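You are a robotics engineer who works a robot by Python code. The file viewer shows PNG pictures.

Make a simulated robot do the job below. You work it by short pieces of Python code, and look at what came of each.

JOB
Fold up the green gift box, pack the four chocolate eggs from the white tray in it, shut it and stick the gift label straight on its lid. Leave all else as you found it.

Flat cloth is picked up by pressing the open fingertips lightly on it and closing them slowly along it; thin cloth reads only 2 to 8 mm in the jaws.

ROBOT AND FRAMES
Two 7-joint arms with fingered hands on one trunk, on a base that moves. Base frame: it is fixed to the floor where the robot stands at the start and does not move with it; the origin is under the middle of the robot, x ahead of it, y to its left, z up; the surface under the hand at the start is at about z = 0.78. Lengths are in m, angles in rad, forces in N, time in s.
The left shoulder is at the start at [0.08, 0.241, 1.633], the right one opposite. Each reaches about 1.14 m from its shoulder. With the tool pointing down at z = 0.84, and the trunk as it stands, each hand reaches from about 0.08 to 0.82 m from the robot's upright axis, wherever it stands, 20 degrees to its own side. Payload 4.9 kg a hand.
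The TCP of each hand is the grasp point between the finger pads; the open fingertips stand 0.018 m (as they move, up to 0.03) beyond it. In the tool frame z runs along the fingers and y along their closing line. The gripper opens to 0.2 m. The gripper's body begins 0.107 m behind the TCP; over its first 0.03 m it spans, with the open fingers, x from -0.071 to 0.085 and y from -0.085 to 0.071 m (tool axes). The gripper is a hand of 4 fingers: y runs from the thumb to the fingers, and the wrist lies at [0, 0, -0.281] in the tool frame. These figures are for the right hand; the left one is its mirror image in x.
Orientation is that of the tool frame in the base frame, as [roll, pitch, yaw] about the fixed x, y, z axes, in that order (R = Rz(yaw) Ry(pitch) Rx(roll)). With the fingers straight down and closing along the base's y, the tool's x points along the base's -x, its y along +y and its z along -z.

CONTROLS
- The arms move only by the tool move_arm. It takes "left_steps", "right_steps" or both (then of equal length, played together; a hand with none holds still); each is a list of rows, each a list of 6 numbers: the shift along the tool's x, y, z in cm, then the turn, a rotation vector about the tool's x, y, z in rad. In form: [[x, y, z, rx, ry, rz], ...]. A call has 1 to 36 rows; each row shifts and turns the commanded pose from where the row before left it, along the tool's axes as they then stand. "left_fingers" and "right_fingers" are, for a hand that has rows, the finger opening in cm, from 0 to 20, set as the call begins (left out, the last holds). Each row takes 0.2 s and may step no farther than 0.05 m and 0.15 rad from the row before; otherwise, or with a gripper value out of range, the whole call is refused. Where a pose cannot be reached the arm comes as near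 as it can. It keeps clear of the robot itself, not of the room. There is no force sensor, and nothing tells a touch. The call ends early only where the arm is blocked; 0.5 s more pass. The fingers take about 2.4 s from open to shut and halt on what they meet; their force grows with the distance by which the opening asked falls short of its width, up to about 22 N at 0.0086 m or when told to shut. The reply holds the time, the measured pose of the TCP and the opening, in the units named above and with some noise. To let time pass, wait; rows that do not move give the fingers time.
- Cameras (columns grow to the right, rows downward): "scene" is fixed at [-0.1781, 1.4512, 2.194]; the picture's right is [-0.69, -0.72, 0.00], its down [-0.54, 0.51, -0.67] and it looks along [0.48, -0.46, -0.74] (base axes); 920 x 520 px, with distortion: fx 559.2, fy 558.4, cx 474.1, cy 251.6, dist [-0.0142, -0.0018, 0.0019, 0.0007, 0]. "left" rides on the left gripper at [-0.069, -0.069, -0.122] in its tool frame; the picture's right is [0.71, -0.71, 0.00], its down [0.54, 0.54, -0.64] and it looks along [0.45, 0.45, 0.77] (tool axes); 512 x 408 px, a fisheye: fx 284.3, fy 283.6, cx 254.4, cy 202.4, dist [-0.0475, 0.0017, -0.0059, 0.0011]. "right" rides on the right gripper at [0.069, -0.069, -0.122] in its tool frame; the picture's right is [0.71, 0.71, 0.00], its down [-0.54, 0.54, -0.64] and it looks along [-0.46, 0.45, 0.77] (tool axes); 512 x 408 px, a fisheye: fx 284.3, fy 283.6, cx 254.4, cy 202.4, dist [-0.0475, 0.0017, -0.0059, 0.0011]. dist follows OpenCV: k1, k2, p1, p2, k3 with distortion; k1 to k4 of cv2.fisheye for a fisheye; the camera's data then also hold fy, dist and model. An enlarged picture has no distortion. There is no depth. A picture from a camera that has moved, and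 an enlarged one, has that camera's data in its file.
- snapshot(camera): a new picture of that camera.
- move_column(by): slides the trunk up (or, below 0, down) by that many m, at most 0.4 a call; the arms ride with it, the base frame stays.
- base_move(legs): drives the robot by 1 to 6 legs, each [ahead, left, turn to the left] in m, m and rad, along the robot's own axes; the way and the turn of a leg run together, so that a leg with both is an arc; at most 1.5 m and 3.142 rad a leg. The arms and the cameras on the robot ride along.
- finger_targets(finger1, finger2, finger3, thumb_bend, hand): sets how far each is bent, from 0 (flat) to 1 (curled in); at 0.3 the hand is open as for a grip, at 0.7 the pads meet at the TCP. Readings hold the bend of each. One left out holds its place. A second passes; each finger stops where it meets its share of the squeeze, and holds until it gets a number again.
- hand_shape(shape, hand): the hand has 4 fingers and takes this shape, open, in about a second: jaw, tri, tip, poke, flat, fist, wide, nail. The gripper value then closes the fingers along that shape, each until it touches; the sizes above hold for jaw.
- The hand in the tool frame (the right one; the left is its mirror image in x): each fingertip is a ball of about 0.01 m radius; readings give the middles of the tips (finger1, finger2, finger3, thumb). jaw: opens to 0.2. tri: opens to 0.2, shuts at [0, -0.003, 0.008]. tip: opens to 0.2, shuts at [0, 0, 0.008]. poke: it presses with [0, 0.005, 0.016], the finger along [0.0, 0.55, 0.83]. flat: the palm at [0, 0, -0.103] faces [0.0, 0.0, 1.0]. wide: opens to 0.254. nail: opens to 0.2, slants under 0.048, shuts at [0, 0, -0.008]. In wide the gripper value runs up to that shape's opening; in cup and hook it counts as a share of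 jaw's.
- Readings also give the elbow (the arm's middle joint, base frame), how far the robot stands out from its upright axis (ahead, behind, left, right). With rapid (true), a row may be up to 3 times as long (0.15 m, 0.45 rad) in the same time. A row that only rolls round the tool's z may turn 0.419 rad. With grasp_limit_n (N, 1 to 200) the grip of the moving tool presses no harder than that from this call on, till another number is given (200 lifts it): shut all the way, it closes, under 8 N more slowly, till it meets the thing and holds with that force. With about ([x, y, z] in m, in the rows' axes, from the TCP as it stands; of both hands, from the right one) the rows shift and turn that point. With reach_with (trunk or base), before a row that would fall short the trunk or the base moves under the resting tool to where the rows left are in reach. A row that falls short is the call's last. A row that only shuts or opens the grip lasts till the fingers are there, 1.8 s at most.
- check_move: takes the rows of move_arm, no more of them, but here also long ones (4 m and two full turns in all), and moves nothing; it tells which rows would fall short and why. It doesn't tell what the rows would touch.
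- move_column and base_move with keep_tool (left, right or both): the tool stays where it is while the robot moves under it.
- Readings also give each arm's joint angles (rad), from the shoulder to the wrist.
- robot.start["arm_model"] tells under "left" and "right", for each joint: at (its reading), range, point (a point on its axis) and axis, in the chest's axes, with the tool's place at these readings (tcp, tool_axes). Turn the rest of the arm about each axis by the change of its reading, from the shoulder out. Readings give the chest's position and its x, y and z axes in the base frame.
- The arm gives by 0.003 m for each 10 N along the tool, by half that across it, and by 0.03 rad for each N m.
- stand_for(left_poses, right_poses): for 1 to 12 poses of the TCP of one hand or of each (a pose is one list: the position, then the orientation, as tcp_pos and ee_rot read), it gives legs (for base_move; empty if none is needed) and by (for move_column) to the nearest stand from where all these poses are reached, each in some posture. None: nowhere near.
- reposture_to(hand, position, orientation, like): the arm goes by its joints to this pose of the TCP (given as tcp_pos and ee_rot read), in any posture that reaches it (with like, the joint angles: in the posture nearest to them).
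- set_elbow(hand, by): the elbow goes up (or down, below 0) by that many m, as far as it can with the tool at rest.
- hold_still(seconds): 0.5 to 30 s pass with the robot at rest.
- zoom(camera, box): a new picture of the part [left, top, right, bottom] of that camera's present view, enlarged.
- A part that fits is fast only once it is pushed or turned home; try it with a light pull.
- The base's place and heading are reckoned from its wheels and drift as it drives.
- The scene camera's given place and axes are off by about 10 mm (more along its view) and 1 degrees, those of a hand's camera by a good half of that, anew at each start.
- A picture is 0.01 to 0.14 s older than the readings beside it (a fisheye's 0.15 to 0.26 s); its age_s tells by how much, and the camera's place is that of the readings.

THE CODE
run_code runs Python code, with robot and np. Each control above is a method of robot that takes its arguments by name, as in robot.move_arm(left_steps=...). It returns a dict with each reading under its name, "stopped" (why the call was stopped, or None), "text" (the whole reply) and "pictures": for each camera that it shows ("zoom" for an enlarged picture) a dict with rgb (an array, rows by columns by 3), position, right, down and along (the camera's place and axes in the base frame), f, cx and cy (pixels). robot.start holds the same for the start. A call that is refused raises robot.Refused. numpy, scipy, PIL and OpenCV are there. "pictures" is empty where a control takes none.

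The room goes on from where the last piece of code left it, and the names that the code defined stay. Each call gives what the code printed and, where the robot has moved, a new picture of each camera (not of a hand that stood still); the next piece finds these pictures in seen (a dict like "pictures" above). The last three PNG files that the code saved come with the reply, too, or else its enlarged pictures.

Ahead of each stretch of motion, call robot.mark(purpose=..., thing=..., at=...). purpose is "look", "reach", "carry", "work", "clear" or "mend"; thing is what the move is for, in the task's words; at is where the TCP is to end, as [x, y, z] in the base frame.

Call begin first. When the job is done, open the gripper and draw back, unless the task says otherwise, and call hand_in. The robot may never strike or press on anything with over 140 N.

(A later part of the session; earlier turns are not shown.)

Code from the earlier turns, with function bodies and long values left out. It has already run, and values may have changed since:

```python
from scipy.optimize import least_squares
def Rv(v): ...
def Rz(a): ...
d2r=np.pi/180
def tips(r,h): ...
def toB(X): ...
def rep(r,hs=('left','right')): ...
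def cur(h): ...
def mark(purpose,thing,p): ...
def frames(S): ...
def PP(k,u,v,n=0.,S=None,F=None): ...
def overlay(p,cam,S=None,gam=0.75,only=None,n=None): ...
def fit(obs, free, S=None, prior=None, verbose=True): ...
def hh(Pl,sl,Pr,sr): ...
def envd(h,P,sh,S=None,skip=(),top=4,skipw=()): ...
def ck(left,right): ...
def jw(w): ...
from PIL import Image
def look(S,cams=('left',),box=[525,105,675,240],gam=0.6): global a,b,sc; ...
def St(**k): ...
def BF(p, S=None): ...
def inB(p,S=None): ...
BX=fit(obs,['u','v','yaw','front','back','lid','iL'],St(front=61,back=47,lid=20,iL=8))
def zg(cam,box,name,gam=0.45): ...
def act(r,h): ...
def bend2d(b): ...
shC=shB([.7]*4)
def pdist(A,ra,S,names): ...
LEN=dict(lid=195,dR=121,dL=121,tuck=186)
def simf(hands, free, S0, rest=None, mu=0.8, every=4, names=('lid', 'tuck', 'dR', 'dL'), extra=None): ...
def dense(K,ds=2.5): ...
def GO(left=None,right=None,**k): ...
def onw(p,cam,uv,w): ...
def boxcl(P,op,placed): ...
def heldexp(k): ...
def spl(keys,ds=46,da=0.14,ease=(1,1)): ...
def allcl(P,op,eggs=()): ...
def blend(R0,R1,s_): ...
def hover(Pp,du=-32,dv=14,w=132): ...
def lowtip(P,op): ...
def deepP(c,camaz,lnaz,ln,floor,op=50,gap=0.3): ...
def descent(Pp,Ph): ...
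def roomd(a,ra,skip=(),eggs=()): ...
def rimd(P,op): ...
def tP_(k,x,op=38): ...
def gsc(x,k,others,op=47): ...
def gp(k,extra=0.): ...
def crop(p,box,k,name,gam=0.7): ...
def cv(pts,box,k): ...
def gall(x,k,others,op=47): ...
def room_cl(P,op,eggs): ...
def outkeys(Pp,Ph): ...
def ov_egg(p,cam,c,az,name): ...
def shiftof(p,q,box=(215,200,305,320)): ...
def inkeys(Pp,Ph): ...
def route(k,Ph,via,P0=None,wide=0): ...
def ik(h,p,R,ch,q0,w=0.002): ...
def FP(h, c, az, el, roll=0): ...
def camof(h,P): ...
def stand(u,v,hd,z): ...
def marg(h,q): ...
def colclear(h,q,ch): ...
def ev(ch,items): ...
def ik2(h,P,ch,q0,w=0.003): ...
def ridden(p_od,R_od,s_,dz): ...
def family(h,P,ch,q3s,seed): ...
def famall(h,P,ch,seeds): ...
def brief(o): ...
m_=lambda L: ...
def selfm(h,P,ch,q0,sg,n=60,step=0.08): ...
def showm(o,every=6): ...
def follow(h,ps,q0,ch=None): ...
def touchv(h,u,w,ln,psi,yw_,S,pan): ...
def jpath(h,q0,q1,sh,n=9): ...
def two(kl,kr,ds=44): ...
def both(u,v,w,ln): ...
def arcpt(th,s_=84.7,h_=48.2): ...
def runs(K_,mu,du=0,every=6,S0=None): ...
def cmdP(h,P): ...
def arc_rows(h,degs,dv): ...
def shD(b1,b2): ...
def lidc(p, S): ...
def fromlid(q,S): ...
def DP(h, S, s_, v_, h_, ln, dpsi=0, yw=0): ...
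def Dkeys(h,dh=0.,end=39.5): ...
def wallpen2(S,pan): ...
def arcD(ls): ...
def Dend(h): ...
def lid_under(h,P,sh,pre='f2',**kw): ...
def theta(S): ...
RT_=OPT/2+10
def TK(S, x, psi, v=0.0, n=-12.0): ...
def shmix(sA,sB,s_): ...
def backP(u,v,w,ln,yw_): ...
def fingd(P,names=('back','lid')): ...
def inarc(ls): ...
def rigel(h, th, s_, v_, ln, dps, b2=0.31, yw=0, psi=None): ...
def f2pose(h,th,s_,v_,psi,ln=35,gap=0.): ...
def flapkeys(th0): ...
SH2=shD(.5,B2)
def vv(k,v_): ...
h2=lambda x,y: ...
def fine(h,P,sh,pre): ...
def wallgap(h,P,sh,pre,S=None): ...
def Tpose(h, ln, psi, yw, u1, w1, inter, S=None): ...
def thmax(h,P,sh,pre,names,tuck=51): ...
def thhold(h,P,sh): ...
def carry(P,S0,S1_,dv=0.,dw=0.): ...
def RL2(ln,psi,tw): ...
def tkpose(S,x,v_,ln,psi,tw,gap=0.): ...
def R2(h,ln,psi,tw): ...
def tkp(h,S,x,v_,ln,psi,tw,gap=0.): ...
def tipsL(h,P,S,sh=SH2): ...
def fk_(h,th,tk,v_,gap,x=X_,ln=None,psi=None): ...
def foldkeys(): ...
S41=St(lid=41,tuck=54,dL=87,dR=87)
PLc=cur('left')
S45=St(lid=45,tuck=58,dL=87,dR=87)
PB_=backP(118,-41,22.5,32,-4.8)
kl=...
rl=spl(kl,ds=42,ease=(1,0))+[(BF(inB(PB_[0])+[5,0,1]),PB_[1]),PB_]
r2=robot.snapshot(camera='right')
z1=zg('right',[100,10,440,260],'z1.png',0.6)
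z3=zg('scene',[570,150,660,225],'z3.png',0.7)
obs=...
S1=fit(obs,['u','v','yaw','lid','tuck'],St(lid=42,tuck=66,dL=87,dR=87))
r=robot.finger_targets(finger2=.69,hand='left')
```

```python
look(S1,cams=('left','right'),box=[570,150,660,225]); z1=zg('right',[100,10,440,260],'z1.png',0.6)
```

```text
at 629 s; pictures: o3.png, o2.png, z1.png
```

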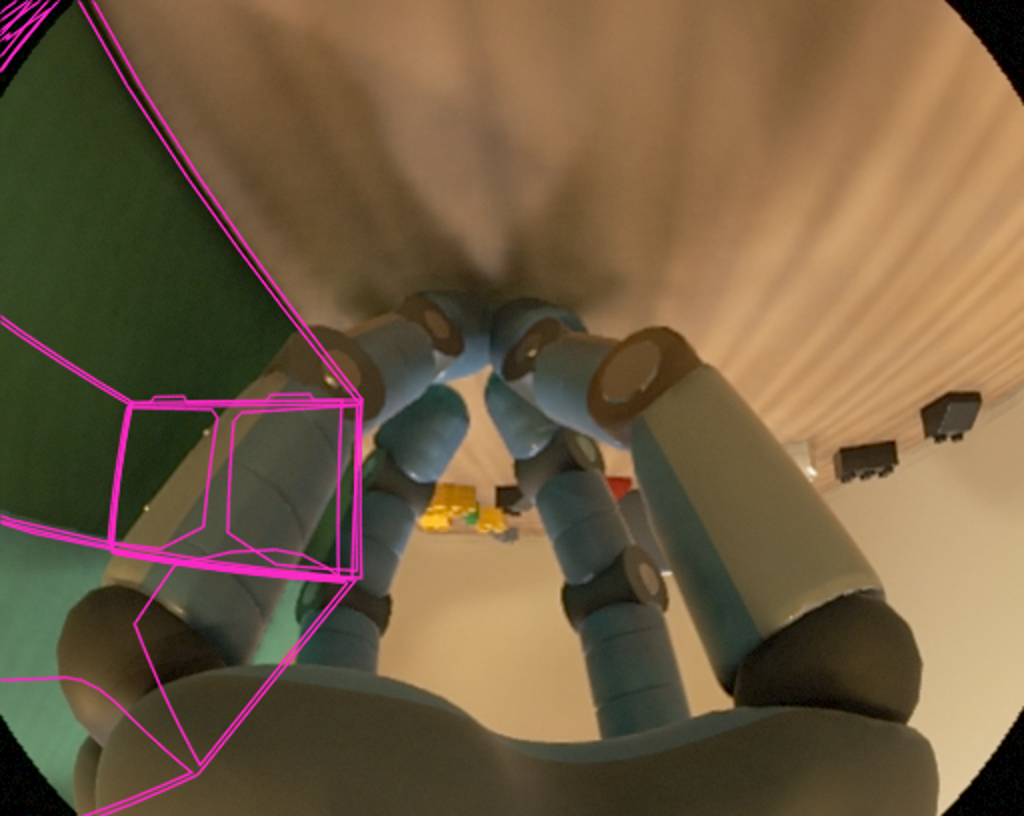

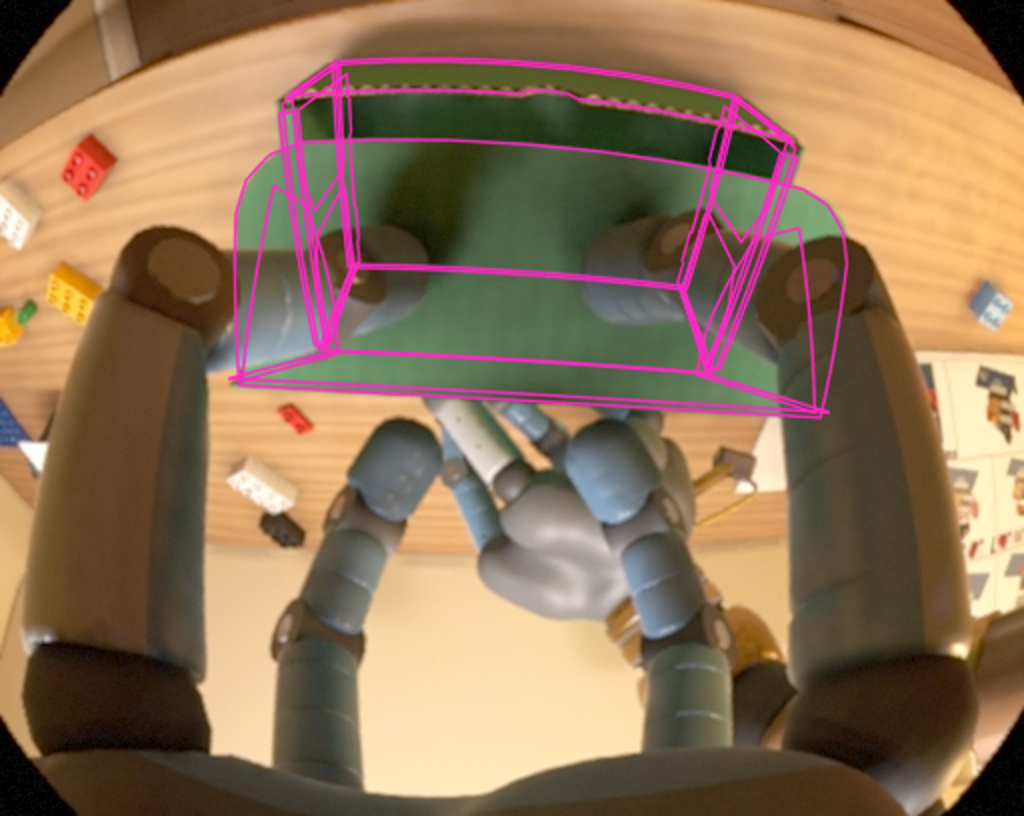

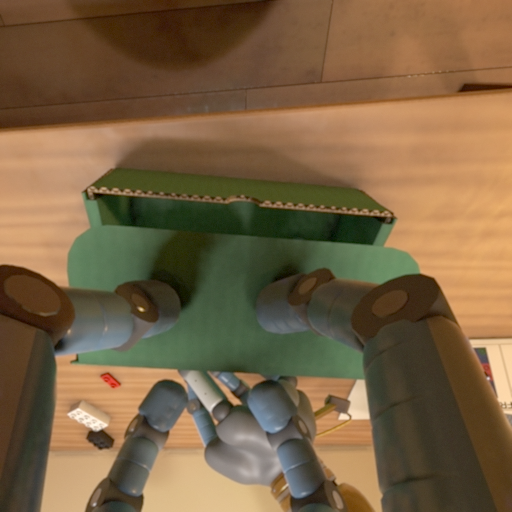

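```python
BX.update(u=float(S1['u']),v=float(S1['v']),yaw=float(S1['yaw']),lid=41.,tuck=78.,dL=87.,dR=87.)
Rt,tt=frames(BX)['tuck']; T=toB(tips(r,'right'))*1000
print('tuck coords',((T-tt)@Rt-[276,0,0]).round(1).tolist()); print('lid coords',[lidc(t,BX).round(1).tolist() for t in T])
PRc=cur('right'); VT=-10
FK=((41.5,80,39,10.5),(42.3,85,40,14),(43,91,41,18),(44,97,42,21.5),(45,103,42,24.5))
K_=[TK(St(lid=l_,tuck=t_),x,ps,v=VT) for l_,t_,x,ps in FK]
K_[0]=((K_[0][0]+PRc[0])/2,blend(PRc[1],K_[0][1],.5))
def inarc(ls,tk=103): return [TK(St(lid=l_,tuck=tk),42,24.5+l_-45,v=VT) for l_ in ls]
AR=inarc([49,53,57,61,65,68])
print([inB(P[0]).round(1).tolist() for P in [PRc]+K_+AR])
for Lt,mu in ((186,0.9),(186,0.25),(100,0.5)):
    LEN['tuck']=Lt; print('---',Lt,mu)
    ps=dense([PRc]+K_+AR)
    S_=simf([('right',ps,jw(62))],['lid','tuck'],St(tuck=75),rest={'lid':9,'tuck':53},mu=mu,every=6,names=('lid','tuck'))
for tk in (96,100,103,107,111):
    print(tk,[(l_,inB(PP('tuck',348,0,-1.5,S=St(lid=l_,tuck=tk)))[[0,2]].round(1).tolist()) for l_ in (55,58,61,64,68,72)])
print('front wall top inner',inB(PP('front',-143.5,50,1.5)).round(1))
```

```text
tuck coords [[38.0, 13.7, -15.0], [-16.1, 17.6, 3.8], [-19.7, -41.5, 4.3], [35.5, -45.0, -13.6]]
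lid coords [[154.0, 13.7, 34.0], [124.4, 17.6, -14.9], [123.2, -41.5, -18.4], [152.2, -45.0, 31.9]]
[[-21.9, -12.5, 191.3], [-23.1, -11.3, 189.3], [-26.4, -10.0, 183.3], [-27.7, -10.0, 178.8], [-28.7, -10.0, 173.5], [-28.3, -10.0, 168.9], [-34.3, -10.0, 161.7], [-39.8, -10.0, 154.2], [-44.8, -10.0, 146.3], [-49.1, -10.0, 138.1], [-53.0, -10.0, 129.6], [-55.4, -10.0, 123.1]]
--- 186 0.9
5 [-24. -10. 177.] [48. 73.] {'tuck:Rf1dT': 3.7, 'tuck:RthdT': 4.8}
11 [-25. -10. 169.] [50. 83.] {'tuck:Rf1dT': 7.1, 'tuck:RthdT': 7.1}
17 [-26. -10. 160.] [55. 99.] {'tuck:Rf1dT': 9.8, 'tuck:RthdT': 9.8}
23 [-34. -10. 149.] [61. 98.] {'tuck:Rf1dT': 10.3, 'tuck:RthdT': 10.3}
29 [-41. -10. 138.] [67. 98.] {'tuck:Rf1dT': 10.8, 'tuck:RthdT': 10.8}
35 [-46. -10. 126.] [74. 98.] {'tuck:Rf1dT': 11.4, 'tuck:RthdT': 11.4}
39 [-50. -10. 118.] [78. 98.] {'tuck:Rf1dT': 11.7, 'tuck:RthdT': 11.7}
--- 186 0.25
5 [-24. -10. 177.] [48. 71.] {'tuck:Rf1dT': 3.6, 'tuck:RthdT': 4.6}
11 [-25. -10. 169.] [51. 81.] {'tuck:Rf1dT': 7.5, 'tuck:RthdT': 7.5}
17 [-26. -10. 160.] [56. 98.] {'tuck:Rf1dT': 10.8, 'tuck:RthdT': 10.8}
23 [-34. -10. 149.] [62. 98.] {'tuck:Rf1dT': 11.2, 'tuck:RthdT': 11.2}
29 [-41. -10. 138.] [68. 98.] {'tuck:Rf1dT': 11.5, 'tuck:RthdT': 11.5}
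35 [-46. -10. 126.] [74. 98.] {'tuck:Rf1dT': 11.8, 'tuck:RthdT': 11.8}
39 [-50. -10. 118.] [78. 97.] {'tuck:Rf1dT': 12.0, 'tuck:RthdT': 12.0}
--- 100 0.5
5 [-24. -10. 177.] [42. 83.] {'tuck:Rf1dT': 1.8, 'tuck:RthdT': 3.1}
11 [-25. -10. 169.] [45. 91.] {'tuck:Rf1dT': 2.8, 'tuck:RthdT': 2.8}
17 [-26. -10. 160.] [ 49. 102.] {'tuck:Rf1dT': 3.3, 'tuck:RthdT': 3.3}
23 [-34. -10. 149.] [ 55. 102.] {'tuck:Rf1dT': 3.3, 'tuck:RthdT': 3.3}
29 [-41. -10. 138.] [ 60. 102.] {'tuck:Rf1dT': 3.3, 'tuck:RthdT': 3.3}
35 [-46. -10. 126.] [ 64. 102.] {'lid:Rf2dT': 0.4, 'lid:Rf3dT': 0.4, 'tuck:Rf1dT': 2.9, 'tuck:RthdT': 2.9}
39 [-50. -10. 118.] [ 68. 102.] {'lid:Rf2dT': 0.4, 'lid:Rf3dT': 0.4, 'tuck:Rf1dT': 2.9, 'tuck:RthdT': 2.9}
96 [(55, [-72.5, 100.0]), (58, [-73.4, 92.5]), (61, [-73.9, 85.0]), (64, [-74.0, 77.4]), (68, [-73.5, 67.3]), (72, [-72.3, 57.3])]
100 [(55, [-68.2, 97.4]), (58, [-69.0, 90.2]), (61, [-69.3, 82.8]), (64, [-69.3, 75.5]), (68, [-68.7, 65.8]), (72, [-67.4, 56.1])]
103 [(55, [-64.9, 95.7]), (58, [-65.5, 88.6]), (61, [-65.8, 81.4]), (64, [-65.7, 74.3]), (68, [-65.1, 64.8]), (72, [-63.7, 55.4])]
107 [(55, [-60.3, 93.6]), (58, [-60.8, 86.8]), (61, [-61.0, 79.9]), (64, [-60.9, 73.0]), (68, [-60.1, 63.8]), (72, [-58.7, 54.8])]
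111 [(55, [-55.6, 91.9]), (58, [-56.0, 85.3]), (61, [-56.2, 78.6]), (64, [-56.0, 72.0]), (68, [-55.1, 63.2]), (72, [-53.7, 54.5])]
front wall top inner [-67.   50.   78.5]
at 629 s; pictures: none, as the robot has not moved
```

```python
SHL=[bend2d(.68),bend2d(.64),bend2d(.68),bend2d(.7)]
def gaps(P):
    out=[]
    for f_ in ('f1','f2'):
        A,Rr=fine('left',P,SHL,(f_,)); out.append(round(float(pdist(A,Rr,BX,['back','lid']).min()),1))
    return out
for yw_ in (-4.8,-2,0,2,4): print(yw_,gaps(backP(119,-41,22.5,32,yw_)))
from scipy.optimize import fsolve
sol=least_squares(lambda x:[pdist(*fine('left',backP(x[0],-41,22.5,32,x[1]),SHL,(f_,)),BX,['back','lid']).min()-0.5 for f_ in ('f1','f2')],[119,0],diff_step=1e-2).x; print(sol)
PB_=backP(sol[0],-41,23.5,32,sol[1]); PB_=(PB_[0]-np.array([2,3,0]),PB_[1]); PLc=cur('left'); print(gaps(PB_),(PB_[0]-PLc[0]).round(1),envd('left',PB_,SHL,top=3,skipw=('lid','back')))
rl=[(PLc[0]+(PB_[0]-PLc[0])*s_,blend(PLc[1],PB_[1],s_)) for s_ in (.45,.85,1)]
rr=[PRc]*2+K_
print(ck(rl,rr+AR),[hh(PB_,SHL,P,jw(62))[0] for P in K_+AR])
```

```text
-4.8 [0.5, -7.0]
-2 [-3.7, -6.6]
0 [-6.6, -6.2]
2 [-9.4, -5.8]
4 [-12.2, -5.3]
[ 1.26089602e+02 -5.63494306e-03]
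[-0.7, -0.4] [ -7.9 -11.2   1. ] [(7.4, 'f1dT', 'table'), (28.0, 'f1m', 'base'), (30.3, 'f2m', 'dR')]
every row is in reach [48.5, 49.1, 49.5, 49.2, 47.9, 52.4, 57.0, 61.5, 66.1, 70.6, 73.9]
at 629 s; pictures: scene
```

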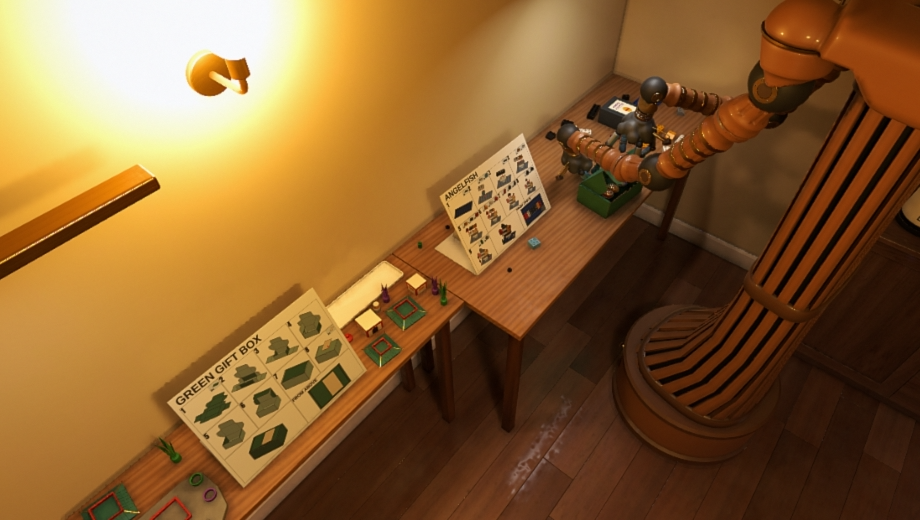

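```python
mark('work','green gift box (fold the tuck flap)',K_[-1][0])
r=GO(left=rl,right=rr)
S_=St(lid=46,tuck=103); look(S_,cams=('left','right'),box=[570,150,660,225]); z1=zg('right',[100,10,440,260],'z1.png',0.6)
T=toB(tips(r,'right'))*1000; print([inB(t).round(1).tolist() for t in T])
```

```text
t 631.2 stopped None base [0.0842, 0.0052, -0.029] chest z 1.5618
  left tcpB [ 64.3 -43.8  27.6] err [ 2.3  1.2 -2.7] [ 2. -0. -4.] w 0.0003 fingers [0.68, 0.67, 0.68, 0.7]
    tipsB [[55.4, -41.5, 14.3], [51.8, -55.2, 23.8], [67.6, -58.5, 23.4], [71.3, -43.9, 15.5]] q [-0.084, 0.408, -0.152, 0.97, 0.625, -1.265, -2.238]
  right tcpB [-80.6  14.8 169.5] err [ 0.9 -1.4  0.6] [ 2. -4.  3.] w 0.0626 wide [0.58, 0.58, 0.57, 0.58]
    tipsB [[-95.7, 48.1, 150.4], [-45.5, 37.6, 173.9], [-58.1, -20.2, 174.7], [-108.6, -8.6, 150.7]] q [0.979, 0.386, -1.908, 1.965, 0.016, -1.566, 0.164]
[[-48.8, 18.3, 150.4], [2.5, 18.5, 173.9], [2.1, -40.7, 174.7], [-49.7, -39.8, 150.7]]
at 631 s; pictures: scene, right, left, o3.png, o2.png, z1.png
```

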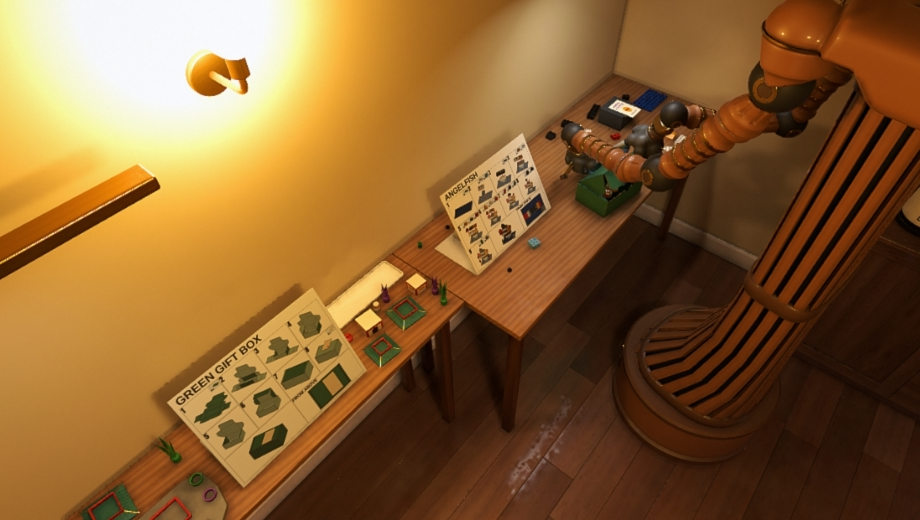

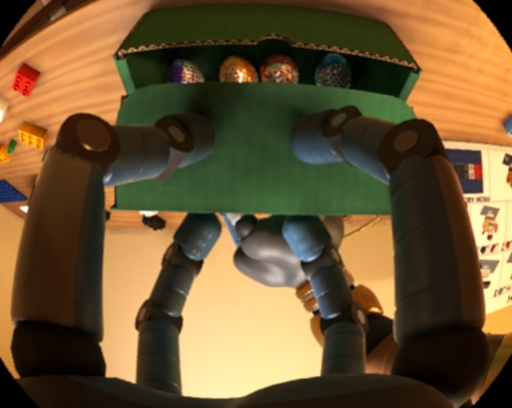

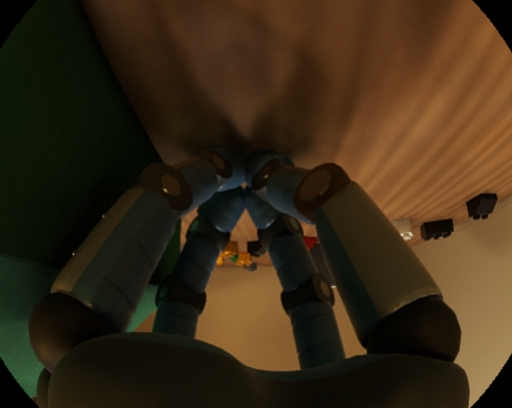

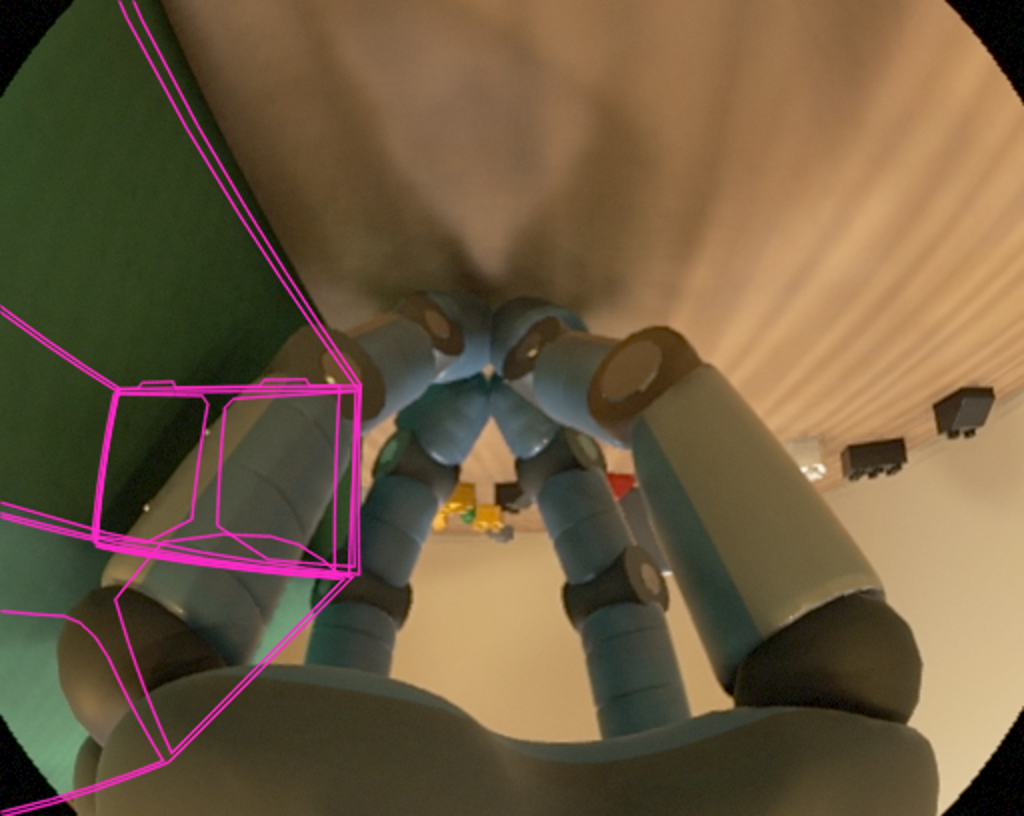

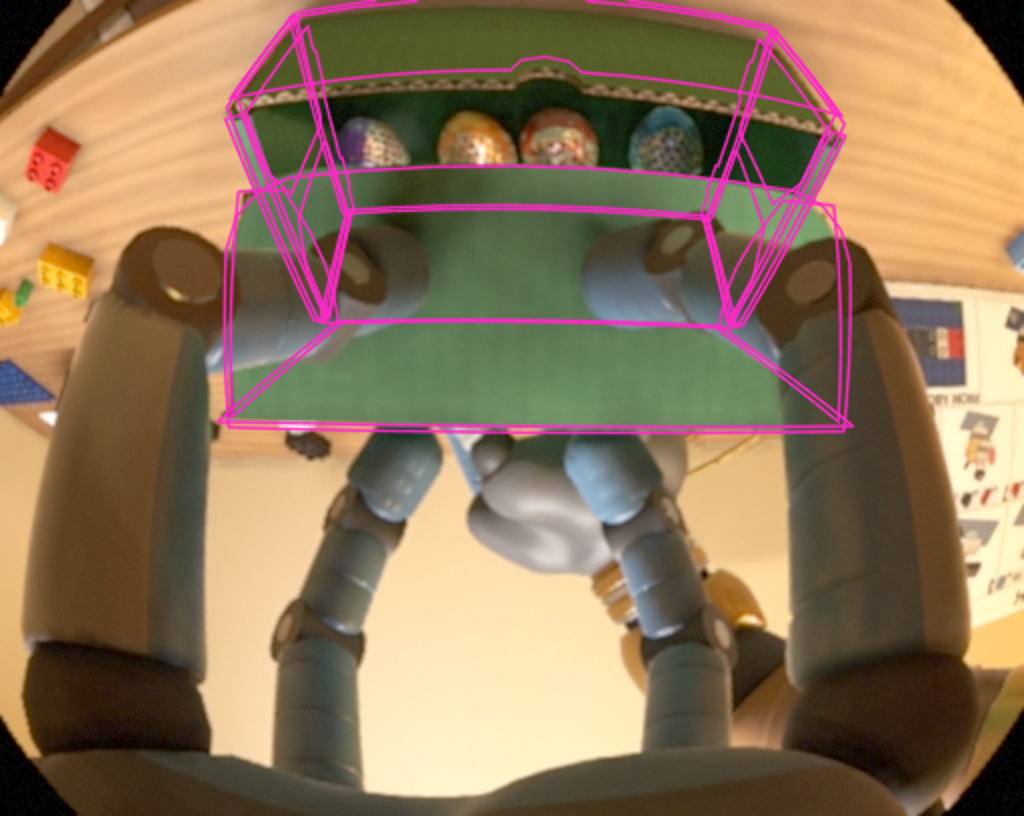

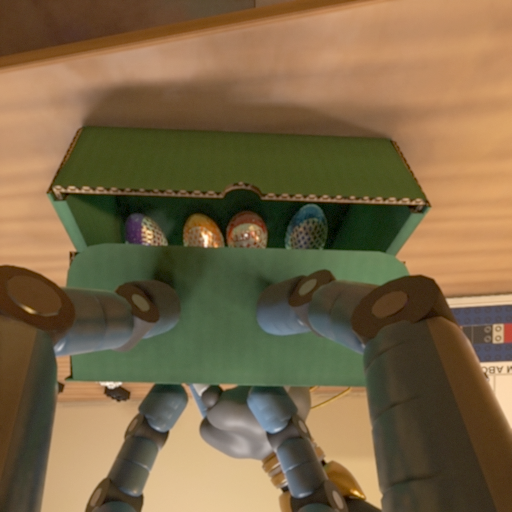

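```python
z3=zg('scene',[570,150,660,225],'z3.png',0.7)
```

```text
at 631 s; pictures: z3.png
```

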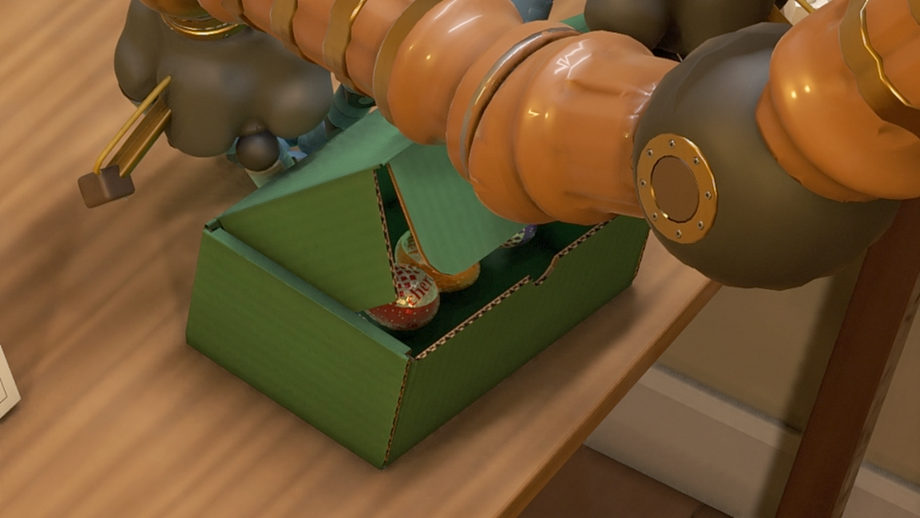

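```python
obs=[('right',z1,(48,190),'front',(-143.5,-105,0)),('right',z1,(428,205),'front',(-143.5,105,0)),('right',z1,(81,126),'base',(-67.5,-108,-1)),('right',z1,(393,139),'base',(-67.5,108,-1)),('right',z1,(65,379),'lid',(276,-97.5,-1.5)),('right',z1,(103,243),'tuck',(348,-73,-1.5)),('right',z1,(378,251),'tuck',(348,73,-1.5)),
('scene',z3,(186,341),'base',(67.5,109,-1)),('scene',z3,(382,470),'base',(-67.5,109,-1)),('scene',z3,(414,358),'front',(-143.5,105,0)),('scene',z3,(397,301),'dL',(243,166.5,0)),('scene',z3,(380,165),'lid',(276,97.5,-1.5)),('scene',z3,(453,275),'tuck',(348,73,-1.5)),('scene',z3,(424,260),'tuck',(328,93,-1.5))]
S1=fit(obs,['u','v','yaw','lid','tuck'],St(lid=46,tuck=103)); S2=fit(obs,['u','v','yaw','lid','tuck','back','front'],S1)
for S in (S1,S2):
    print([(l_,inB(PP('tuck',348,0,-1.5,S={**S,'lid':l_}),S)[[0,2]].round(1).tolist()) for l_ in (55,58,61,64,68)],inB(PP('front',-143.5,50,1.5,S=S),S).round(1),inB(PP('back',144.5,0,0,S=S),S).round(1))
    Rt,tt=frames(S)['tuck']; print(((T-tt)@Rt-[276,0,0]).round(1).tolist()); print([lidc(t,S).round(1).tolist() for t in T])
Image.fromarray(overlay(z3,'scene',S1,only=('tuck','lid','front','dL'))).save('o1.png'); Image.fromarray(overlay(z1,'right',S1,only=('tuck','lid','front'))).resize((1024,1024)).save('o2.png')
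```

```text
{'u': -45.8, 'v': 18.4, 'yaw': -13.3, 'lid': 48.5, 'tuck': 102.4} res [2.7 2.3 1.5 2.7 0.5 0.5 0.4 0.9 0.5 0.3 2.1 1.5 1.5 2.2]
{'u': -45.3, 'v': 18.3, 'yaw': -13.3, 'lid': 47.7, 'tuck': 102.8, 'back': 87.8, 'front': 87.7} res [2.5 2.3 1.1 2.3 0.7 0.5 0.3 1.3 1.  0.3 1.8 1.7 1.5 2.2]
[(55, [-65.6, 96.0]), (58, [-66.3, 88.9]), (61, [-66.6, 81.7]), (64, [-66.5, 74.5]), (68, [-65.8, 65.0])] [-67.   50.   78.5] [70.6  0.  79.4]
[[34.9, 17.4, -16.0], [-12.3, 18.8, 15.0], [-13.5, -40.4, 15.4], [34.4, -40.6, -15.7]]
[[139.6, 17.4, 37.5], [119.5, 18.8, -15.2], [119.3, -40.4, -16.5], [139.5, -40.6, 37.0]]
[(55, [-66.4, 94.1]), (58, [-67.0, 86.9]), (61, [-67.2, 79.8]), (64, [-67.0, 72.6]), (68, [-66.2, 63.1])] [-68.2  50.   78.5] [69.5 -0.  79.4]
[[34.8, 17.4, -15.8], [-12.2, 18.8, 15.4], [-13.4, -40.4, 15.8], [34.4, -40.7, -15.5]]
[[139.2, 17.4, 37.5], [119.1, 18.8, -15.3], [119.0, -40.4, -16.5], [139.0, -40.7, 37.0]]
at 631 s; pictures: o1.png, o2.png
```

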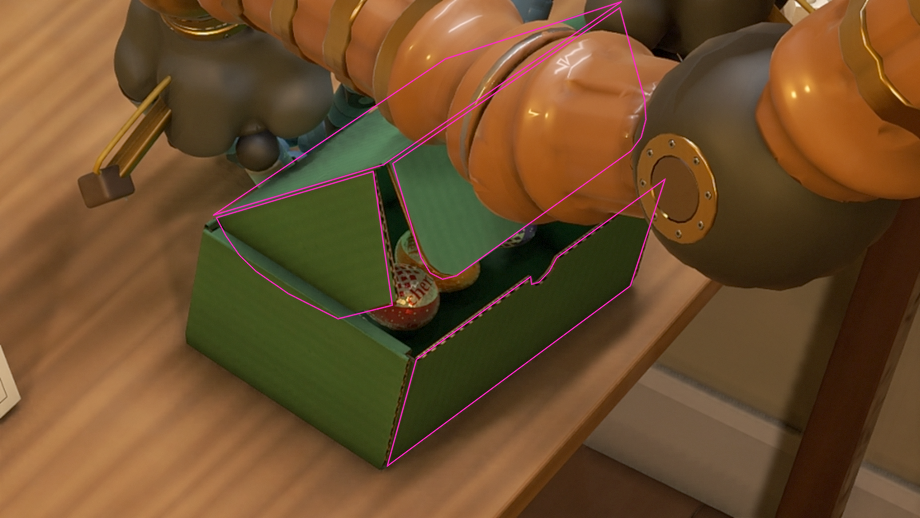

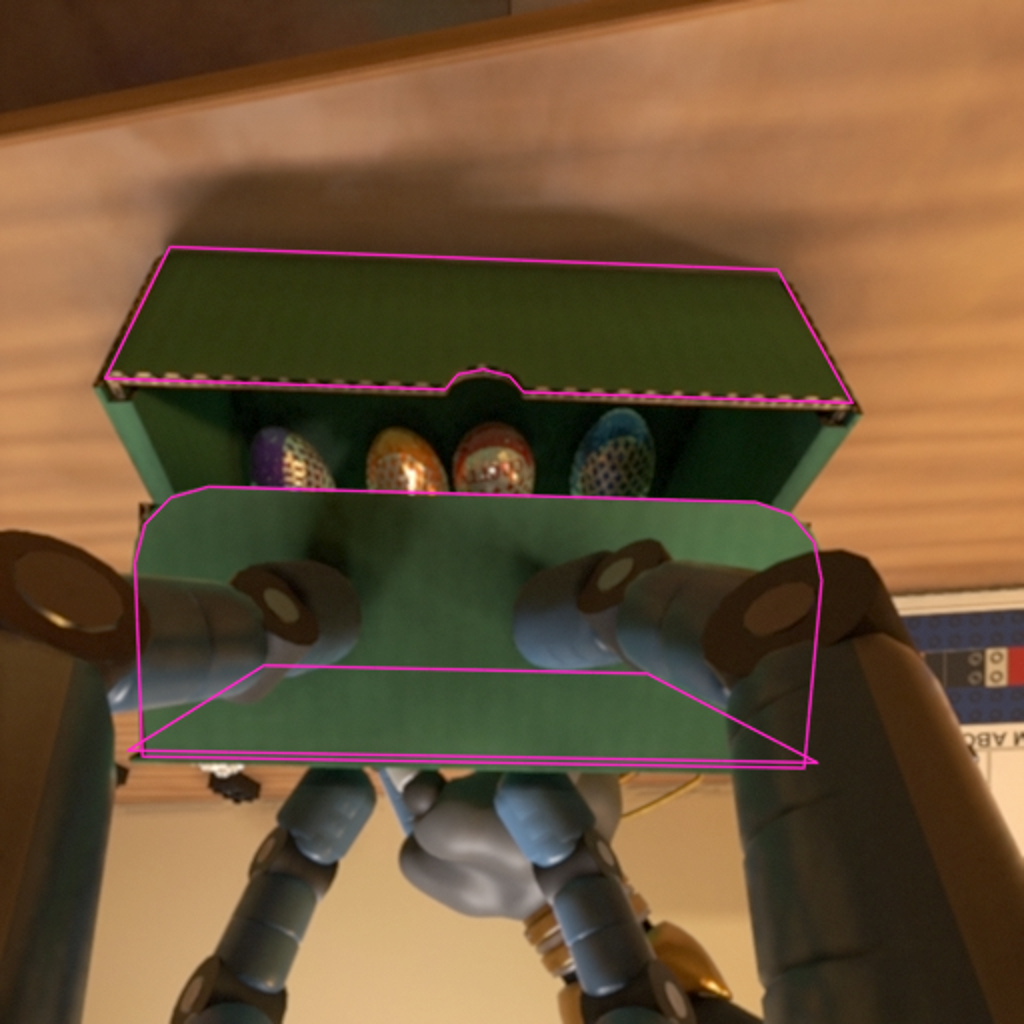

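```python
BX.update({k:float(S1[k]) for k in ('u','v','yaw','lid','tuck')})
def swing(P,dl,push=0.,S=None):
    # hand pose turned with the lid by dl about its hinge, pushed along the lid toward the hinge
    S=S or BX; R0,t0=frames(S)['lid']; R1,t1=frames({**S,'lid':S['lid']+dl})['lid']; q=(P[0]-t0)@R0-[push,0,0]
    return (R1@q+t1,R1@R0.T@P[1])
PRc=cur('right'); PG=(PRc[0],PRc[1]); SG0=dict(BX)
rr=[swing(PG,dl,pu) for dl,pu in ((1,3),(4,5),(7.5,5),(11,5))]
print([inB(P[0]).round(1).tolist() for P in rr]); 
for q,e,el in follow('right',rr+[swing(PG,21,5)],r['right_joint angles']): print(q.round(2),round(e,1),el.round(0))
mark('work','green gift box (swing the tuck flap into the box)',rr[-1][0])
r=GO(right=rr)
S_=St(lid=59.5,tuck=109); look(S_,cams=('right',),box=[570,150,660,225]); z1=zg('right',[100,10,440,260],'z1.png',0.6); z3=zg('scene',[570,150,660,225],'z3.png',0.7)
```

```text
[[-33.6, -10.4, 165.0], [-36.4, -10.4, 158.1], [-41.0, -10.4, 151.4], [-45.2, -10.4, 144.5]]
[ 0.99  0.39 -1.92  1.95  0.01 -1.54  0.17] 0.0 [-500. -239.  365.]
[ 1.02  0.41 -2.01  1.95 -0.04 -1.49  0.23] 0.0 [-504. -250.  368.]
[ 1.05  0.44 -2.1   1.95 -0.11 -1.45  0.3 ] 0.0 [-508. -261.  371.]
[ 1.07  0.47 -2.17  1.95 -0.18 -1.41  0.38] 0.0 [-511. -270.  374.]
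[ 1.09  0.51 -2.34  1.89 -0.42 -1.32  0.59] 0.0 [-515. -284.  379.]
t 632.4 stopped None base [0.0842, 0.0052, -0.029] chest z 1.5621
  right tcpB [-93.5  18.9 146.3] err [-1.3  0.2  1.8] [-2. -0.  0.] w 0.0621 wide [0.57, 0.57, 0.57, 0.58]
    tipsB [[-105.7, 51.3, 122.6], [-59.5, 40.6, 156.1], [-72.5, -15.8, 157.2], [-117.6, -5.3, 122.6]] q [1.084, 0.456, -2.183, 1.951, -0.197, -1.408, 0.365]
at 632 s; pictures: scene, right, o2.png, z1.png, z3.png
```

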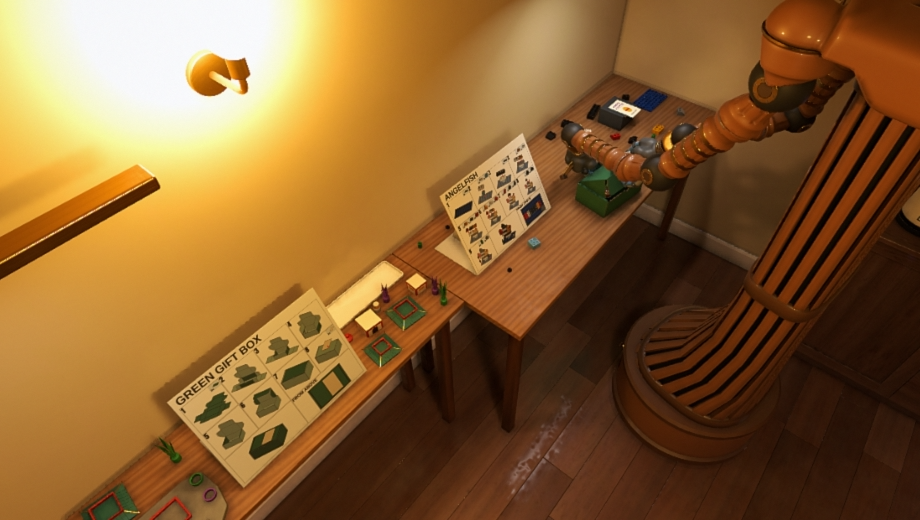

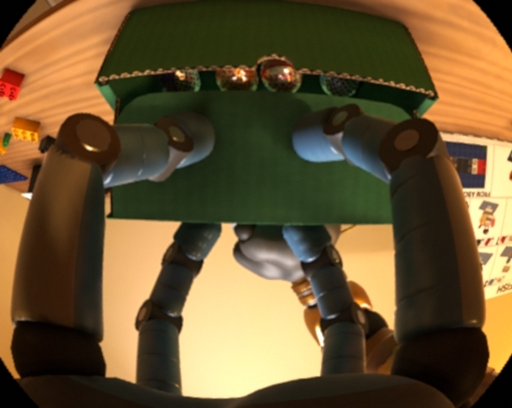

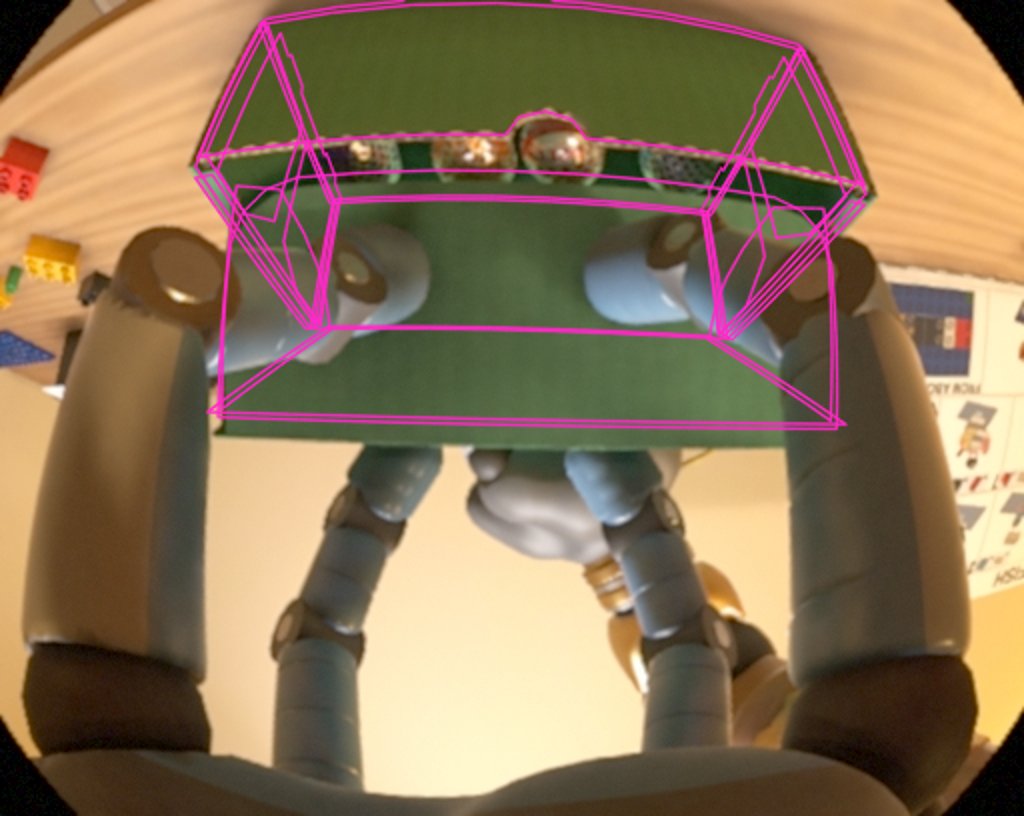

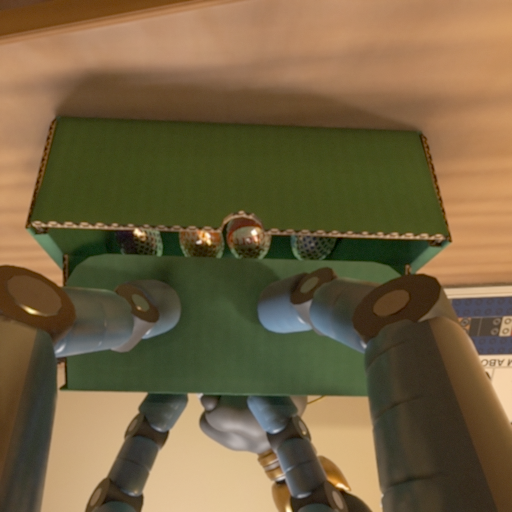

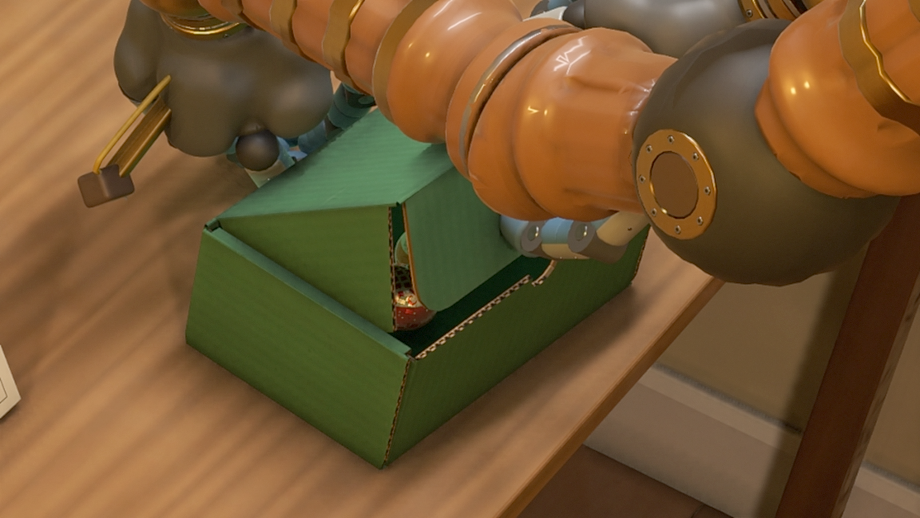

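```python
obs=[('right',z1,(26,226),'front',(-143.5,-105,0)),('right',z1,(449,240),'front',(-143.5,105,0)),('right',z1,(55,116),'base',(-67.5,-108,-1)),('right',z1,(422,132),'base',(-67.5,108,-1)),('right',z1,(60,390),'lid',(276,-97.5,-1.5)),('right',z1,(102,253),'tuck',(348,-73,-1.5)),('right',z1,(372,262),'tuck',(348,73,-1.5)),
('scene',z3,(186,341),'base',(67.5,109,-1)),('scene',z3,(382,470),'base',(-67.5,109,-1)),('scene',z3,(414,358),'front',(-143.5,105,0)),('scene',z3,(395,204),'lid',(276,97.5,-1.5)),('scene',z3,(440,311),'tuck',(348,73,-1.5)),('scene',z3,(418,294),'tuck',(328,93,-1.5))]
S1=fit(obs,['u','v','yaw','lid','tuck'],St(lid=58,tuck=109)); T=toB(tips(r,'right'))*1000
print([(l_,inB(PP('tuck',348,0,-1.5,S={**S1,'lid':l_}),S1)[[0,2]].round(1).tolist()) for l_ in (S1['lid'],61,64,68,72)])
Rt,tt=frames(S1)['tuck']; print(((T-tt)@Rt-[276,0,0]).round(1).tolist()); print([lidc(t,S1).round(1).tolist() for t in T])
for dl in (15,19,22,24): P=swing(PG,dl,5); print(dl,envd('right',P,jw(62),S={**S1,'lid':S1['lid']+dl-11},top=2,skipw=('tuck','lid')))
print([x for x in [inB(onw(z1,'right',uv,22),S1).round(0).tolist() for uv in ((138,238),(202,240),(248,238),(314,240))]])
```

```text
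{'u': -46.0, 'v': 19.6, 'yaw': -13.2, 'lid': 57.6, 'tuck': 108.0} res [3.9 4.  0.8 2.1 0.9 0.4 0.9 1.4 1.1 0.6 1.7 1.5 1.8]
[(np.float64(57.56036483917217), [-59.6, 87.4]), (61, [-59.9, 79.5]), (64, [-59.7, 72.7]), (68, [-58.9, 63.7]), (72, [-57.5, 54.7])]
[[40.1, 17.2, -17.5], [-6.1, 17.4, 17.7], [-7.2, -40.5, 17.6], [39.7, -40.6, -16.2]]
[[135.8, 17.2, 43.6], [116.5, 17.4, -11.2], [116.9, -40.5, -12.3], [134.7, -40.6, 42.8]]
15 [(22.4, 'f1dT', 'front'), (41.5, 'f3d', 'dR')]
19 [(12.8, 'f1dT', 'front'), (41.5, 'f3d', 'dR')]
22 [(5.5, 'f1dT', 'front'), (41.5, 'f3d', 'dR')]
24 [(0.5, 'f1dT', 'front'), (41.4, 'f3d', 'dR')]
[[5.0, -77.0, 22.0], [5.0, -24.0, 22.0], [1.0, 13.0, 22.0], [1.0, 67.0, 22.0]]
at 632 s; pictures: none, as the robot has not moved
```

```python
BX.update({k:float(S1[k]) for k in ('u','v','yaw','lid','tuck')})
PE=swing(PG,21,5); RP=np.array([-RT_/2,RT_/2,8.]); SE=St(lid=BX['lid']+10); q_=lidc(PE[0]+PE[1]@RP,SE); print(q_.round(1))
def press(l_,dpsi,s_,h_=None):
    # rear pair on the lid at s, the hand pitched back by dpsi from PE
    R=Rz(BX['yaw']*d2r)@Rv([0,dpsi*d2r,0])@Rz(-BX['yaw']*d2r)@PE[1]; return (fromlid((s_,q_[1],q_[2] if h_ is None else h_),St(lid=l_))-R@RP,R)
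P1=[(68.5,6.5,q_[0]-1.5),(70.5,13.5,q_[0]-3),(73.5,20.5,q_[0]-5)]; P2=[(77.5,26.5,q_[0]-7),(82.5,31.5,q_[0]-9),(87,34.5,q_[0]-10.5),(91,35.5,q_[0]-11.5),(94,35.5,q_[0]-12)]
for k in P1+P2:
    P=press(*k); S=St(lid=k[0],tuck=min(100,100-(k[0]-68)*.4)); print(np.round(k,1).tolist(),envd('right',P,jw(62),S=S,top=3),hh(cur('left'),shC,P,jw(62))[0])
rr=[swing(PG,14.5,5),swing(PG,18,5),PE]+[press(*k) for k in P1]
mark('work','green gift box (tuck flap into the box)',rr[-1][0])
r=GO(right=rr)
S_=St(lid=73.5,tuck=98); look(S_,cams=('right',),box=[570,150,660,225]); z3=zg('scene',[570,150,660,225],'z3.png',0.7)
```

```text
[114.8 -10.8 -11.9]
[68.5, 6.5, 113.3] [(-0.5, 'f2dT', 'lid'), (1.8, 'thdT', 'tuck'), (11.8, 'f1dT', 'front')] 65.3
[70.5, 13.5, 111.8] [(-0.5, 'f2dT', 'lid'), (6.7, 'thdT', 'tuck'), (14.4, 'thdT', 'front')] 64.9
[73.5, 20.5, 109.8] [(-0.4, 'f2dT', 'lid'), (10.7, 'thdT', 'tuck'), (16.1, 'thdT', 'front')] 62.9
[77.5, 26.5, 107.8] [(-0.2, 'f2dT', 'lid'), (13.5, 'thdT', 'tuck'), (15.9, 'thdT', 'front')] 60.8
[82.5, 31.5, 105.8] [(-0.1, 'f3dT', 'lid'), (14.0, 'thdT', 'front'), (15.2, 'thdT', 'tuck')] 59.1
[87.0, 34.5, 104.3] [(-0.2, 'f3dT', 'lid'), (11.5, 'thdT', 'front'), (15.8, 'thdT', 'tuck')] 55.7
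[91.0, 35.5, 103.3] [(-0.3, 'f3dT', 'lid'), (9.2, 'thdT', 'front'), (15.9, 'thdT', 'tuck')] 53.7
[94.0, 35.5, 102.8] [(-0.3, 'f3dT', 'lid'), (8.4, 'thdT', 'front'), (16.0, 'thdT', 'tuck')] 53.3
t 634.1 stopped None base [0.0842, 0.0052, -0.029] chest z 1.5627
  right tcpB [-101.5   21.4  122.2] err [ 4.2 -0.5  0. ] [ 2. -9. -5.] w 0.062 wide [0.58, 0.58, 0.57, 0.58]
    tipsB [[-117.0, 54.0, 103.4], [-65.5, 42.0, 127.7], [-77.8, -14.9, 127.8], [-129.5, -1.6, 101.8]] q [1.07, 0.401, -2.079, 1.909, -0.033, -1.466, 0.255]
at 634 s; pictures: scene, right, o1.png, o2.png, z3.png
```

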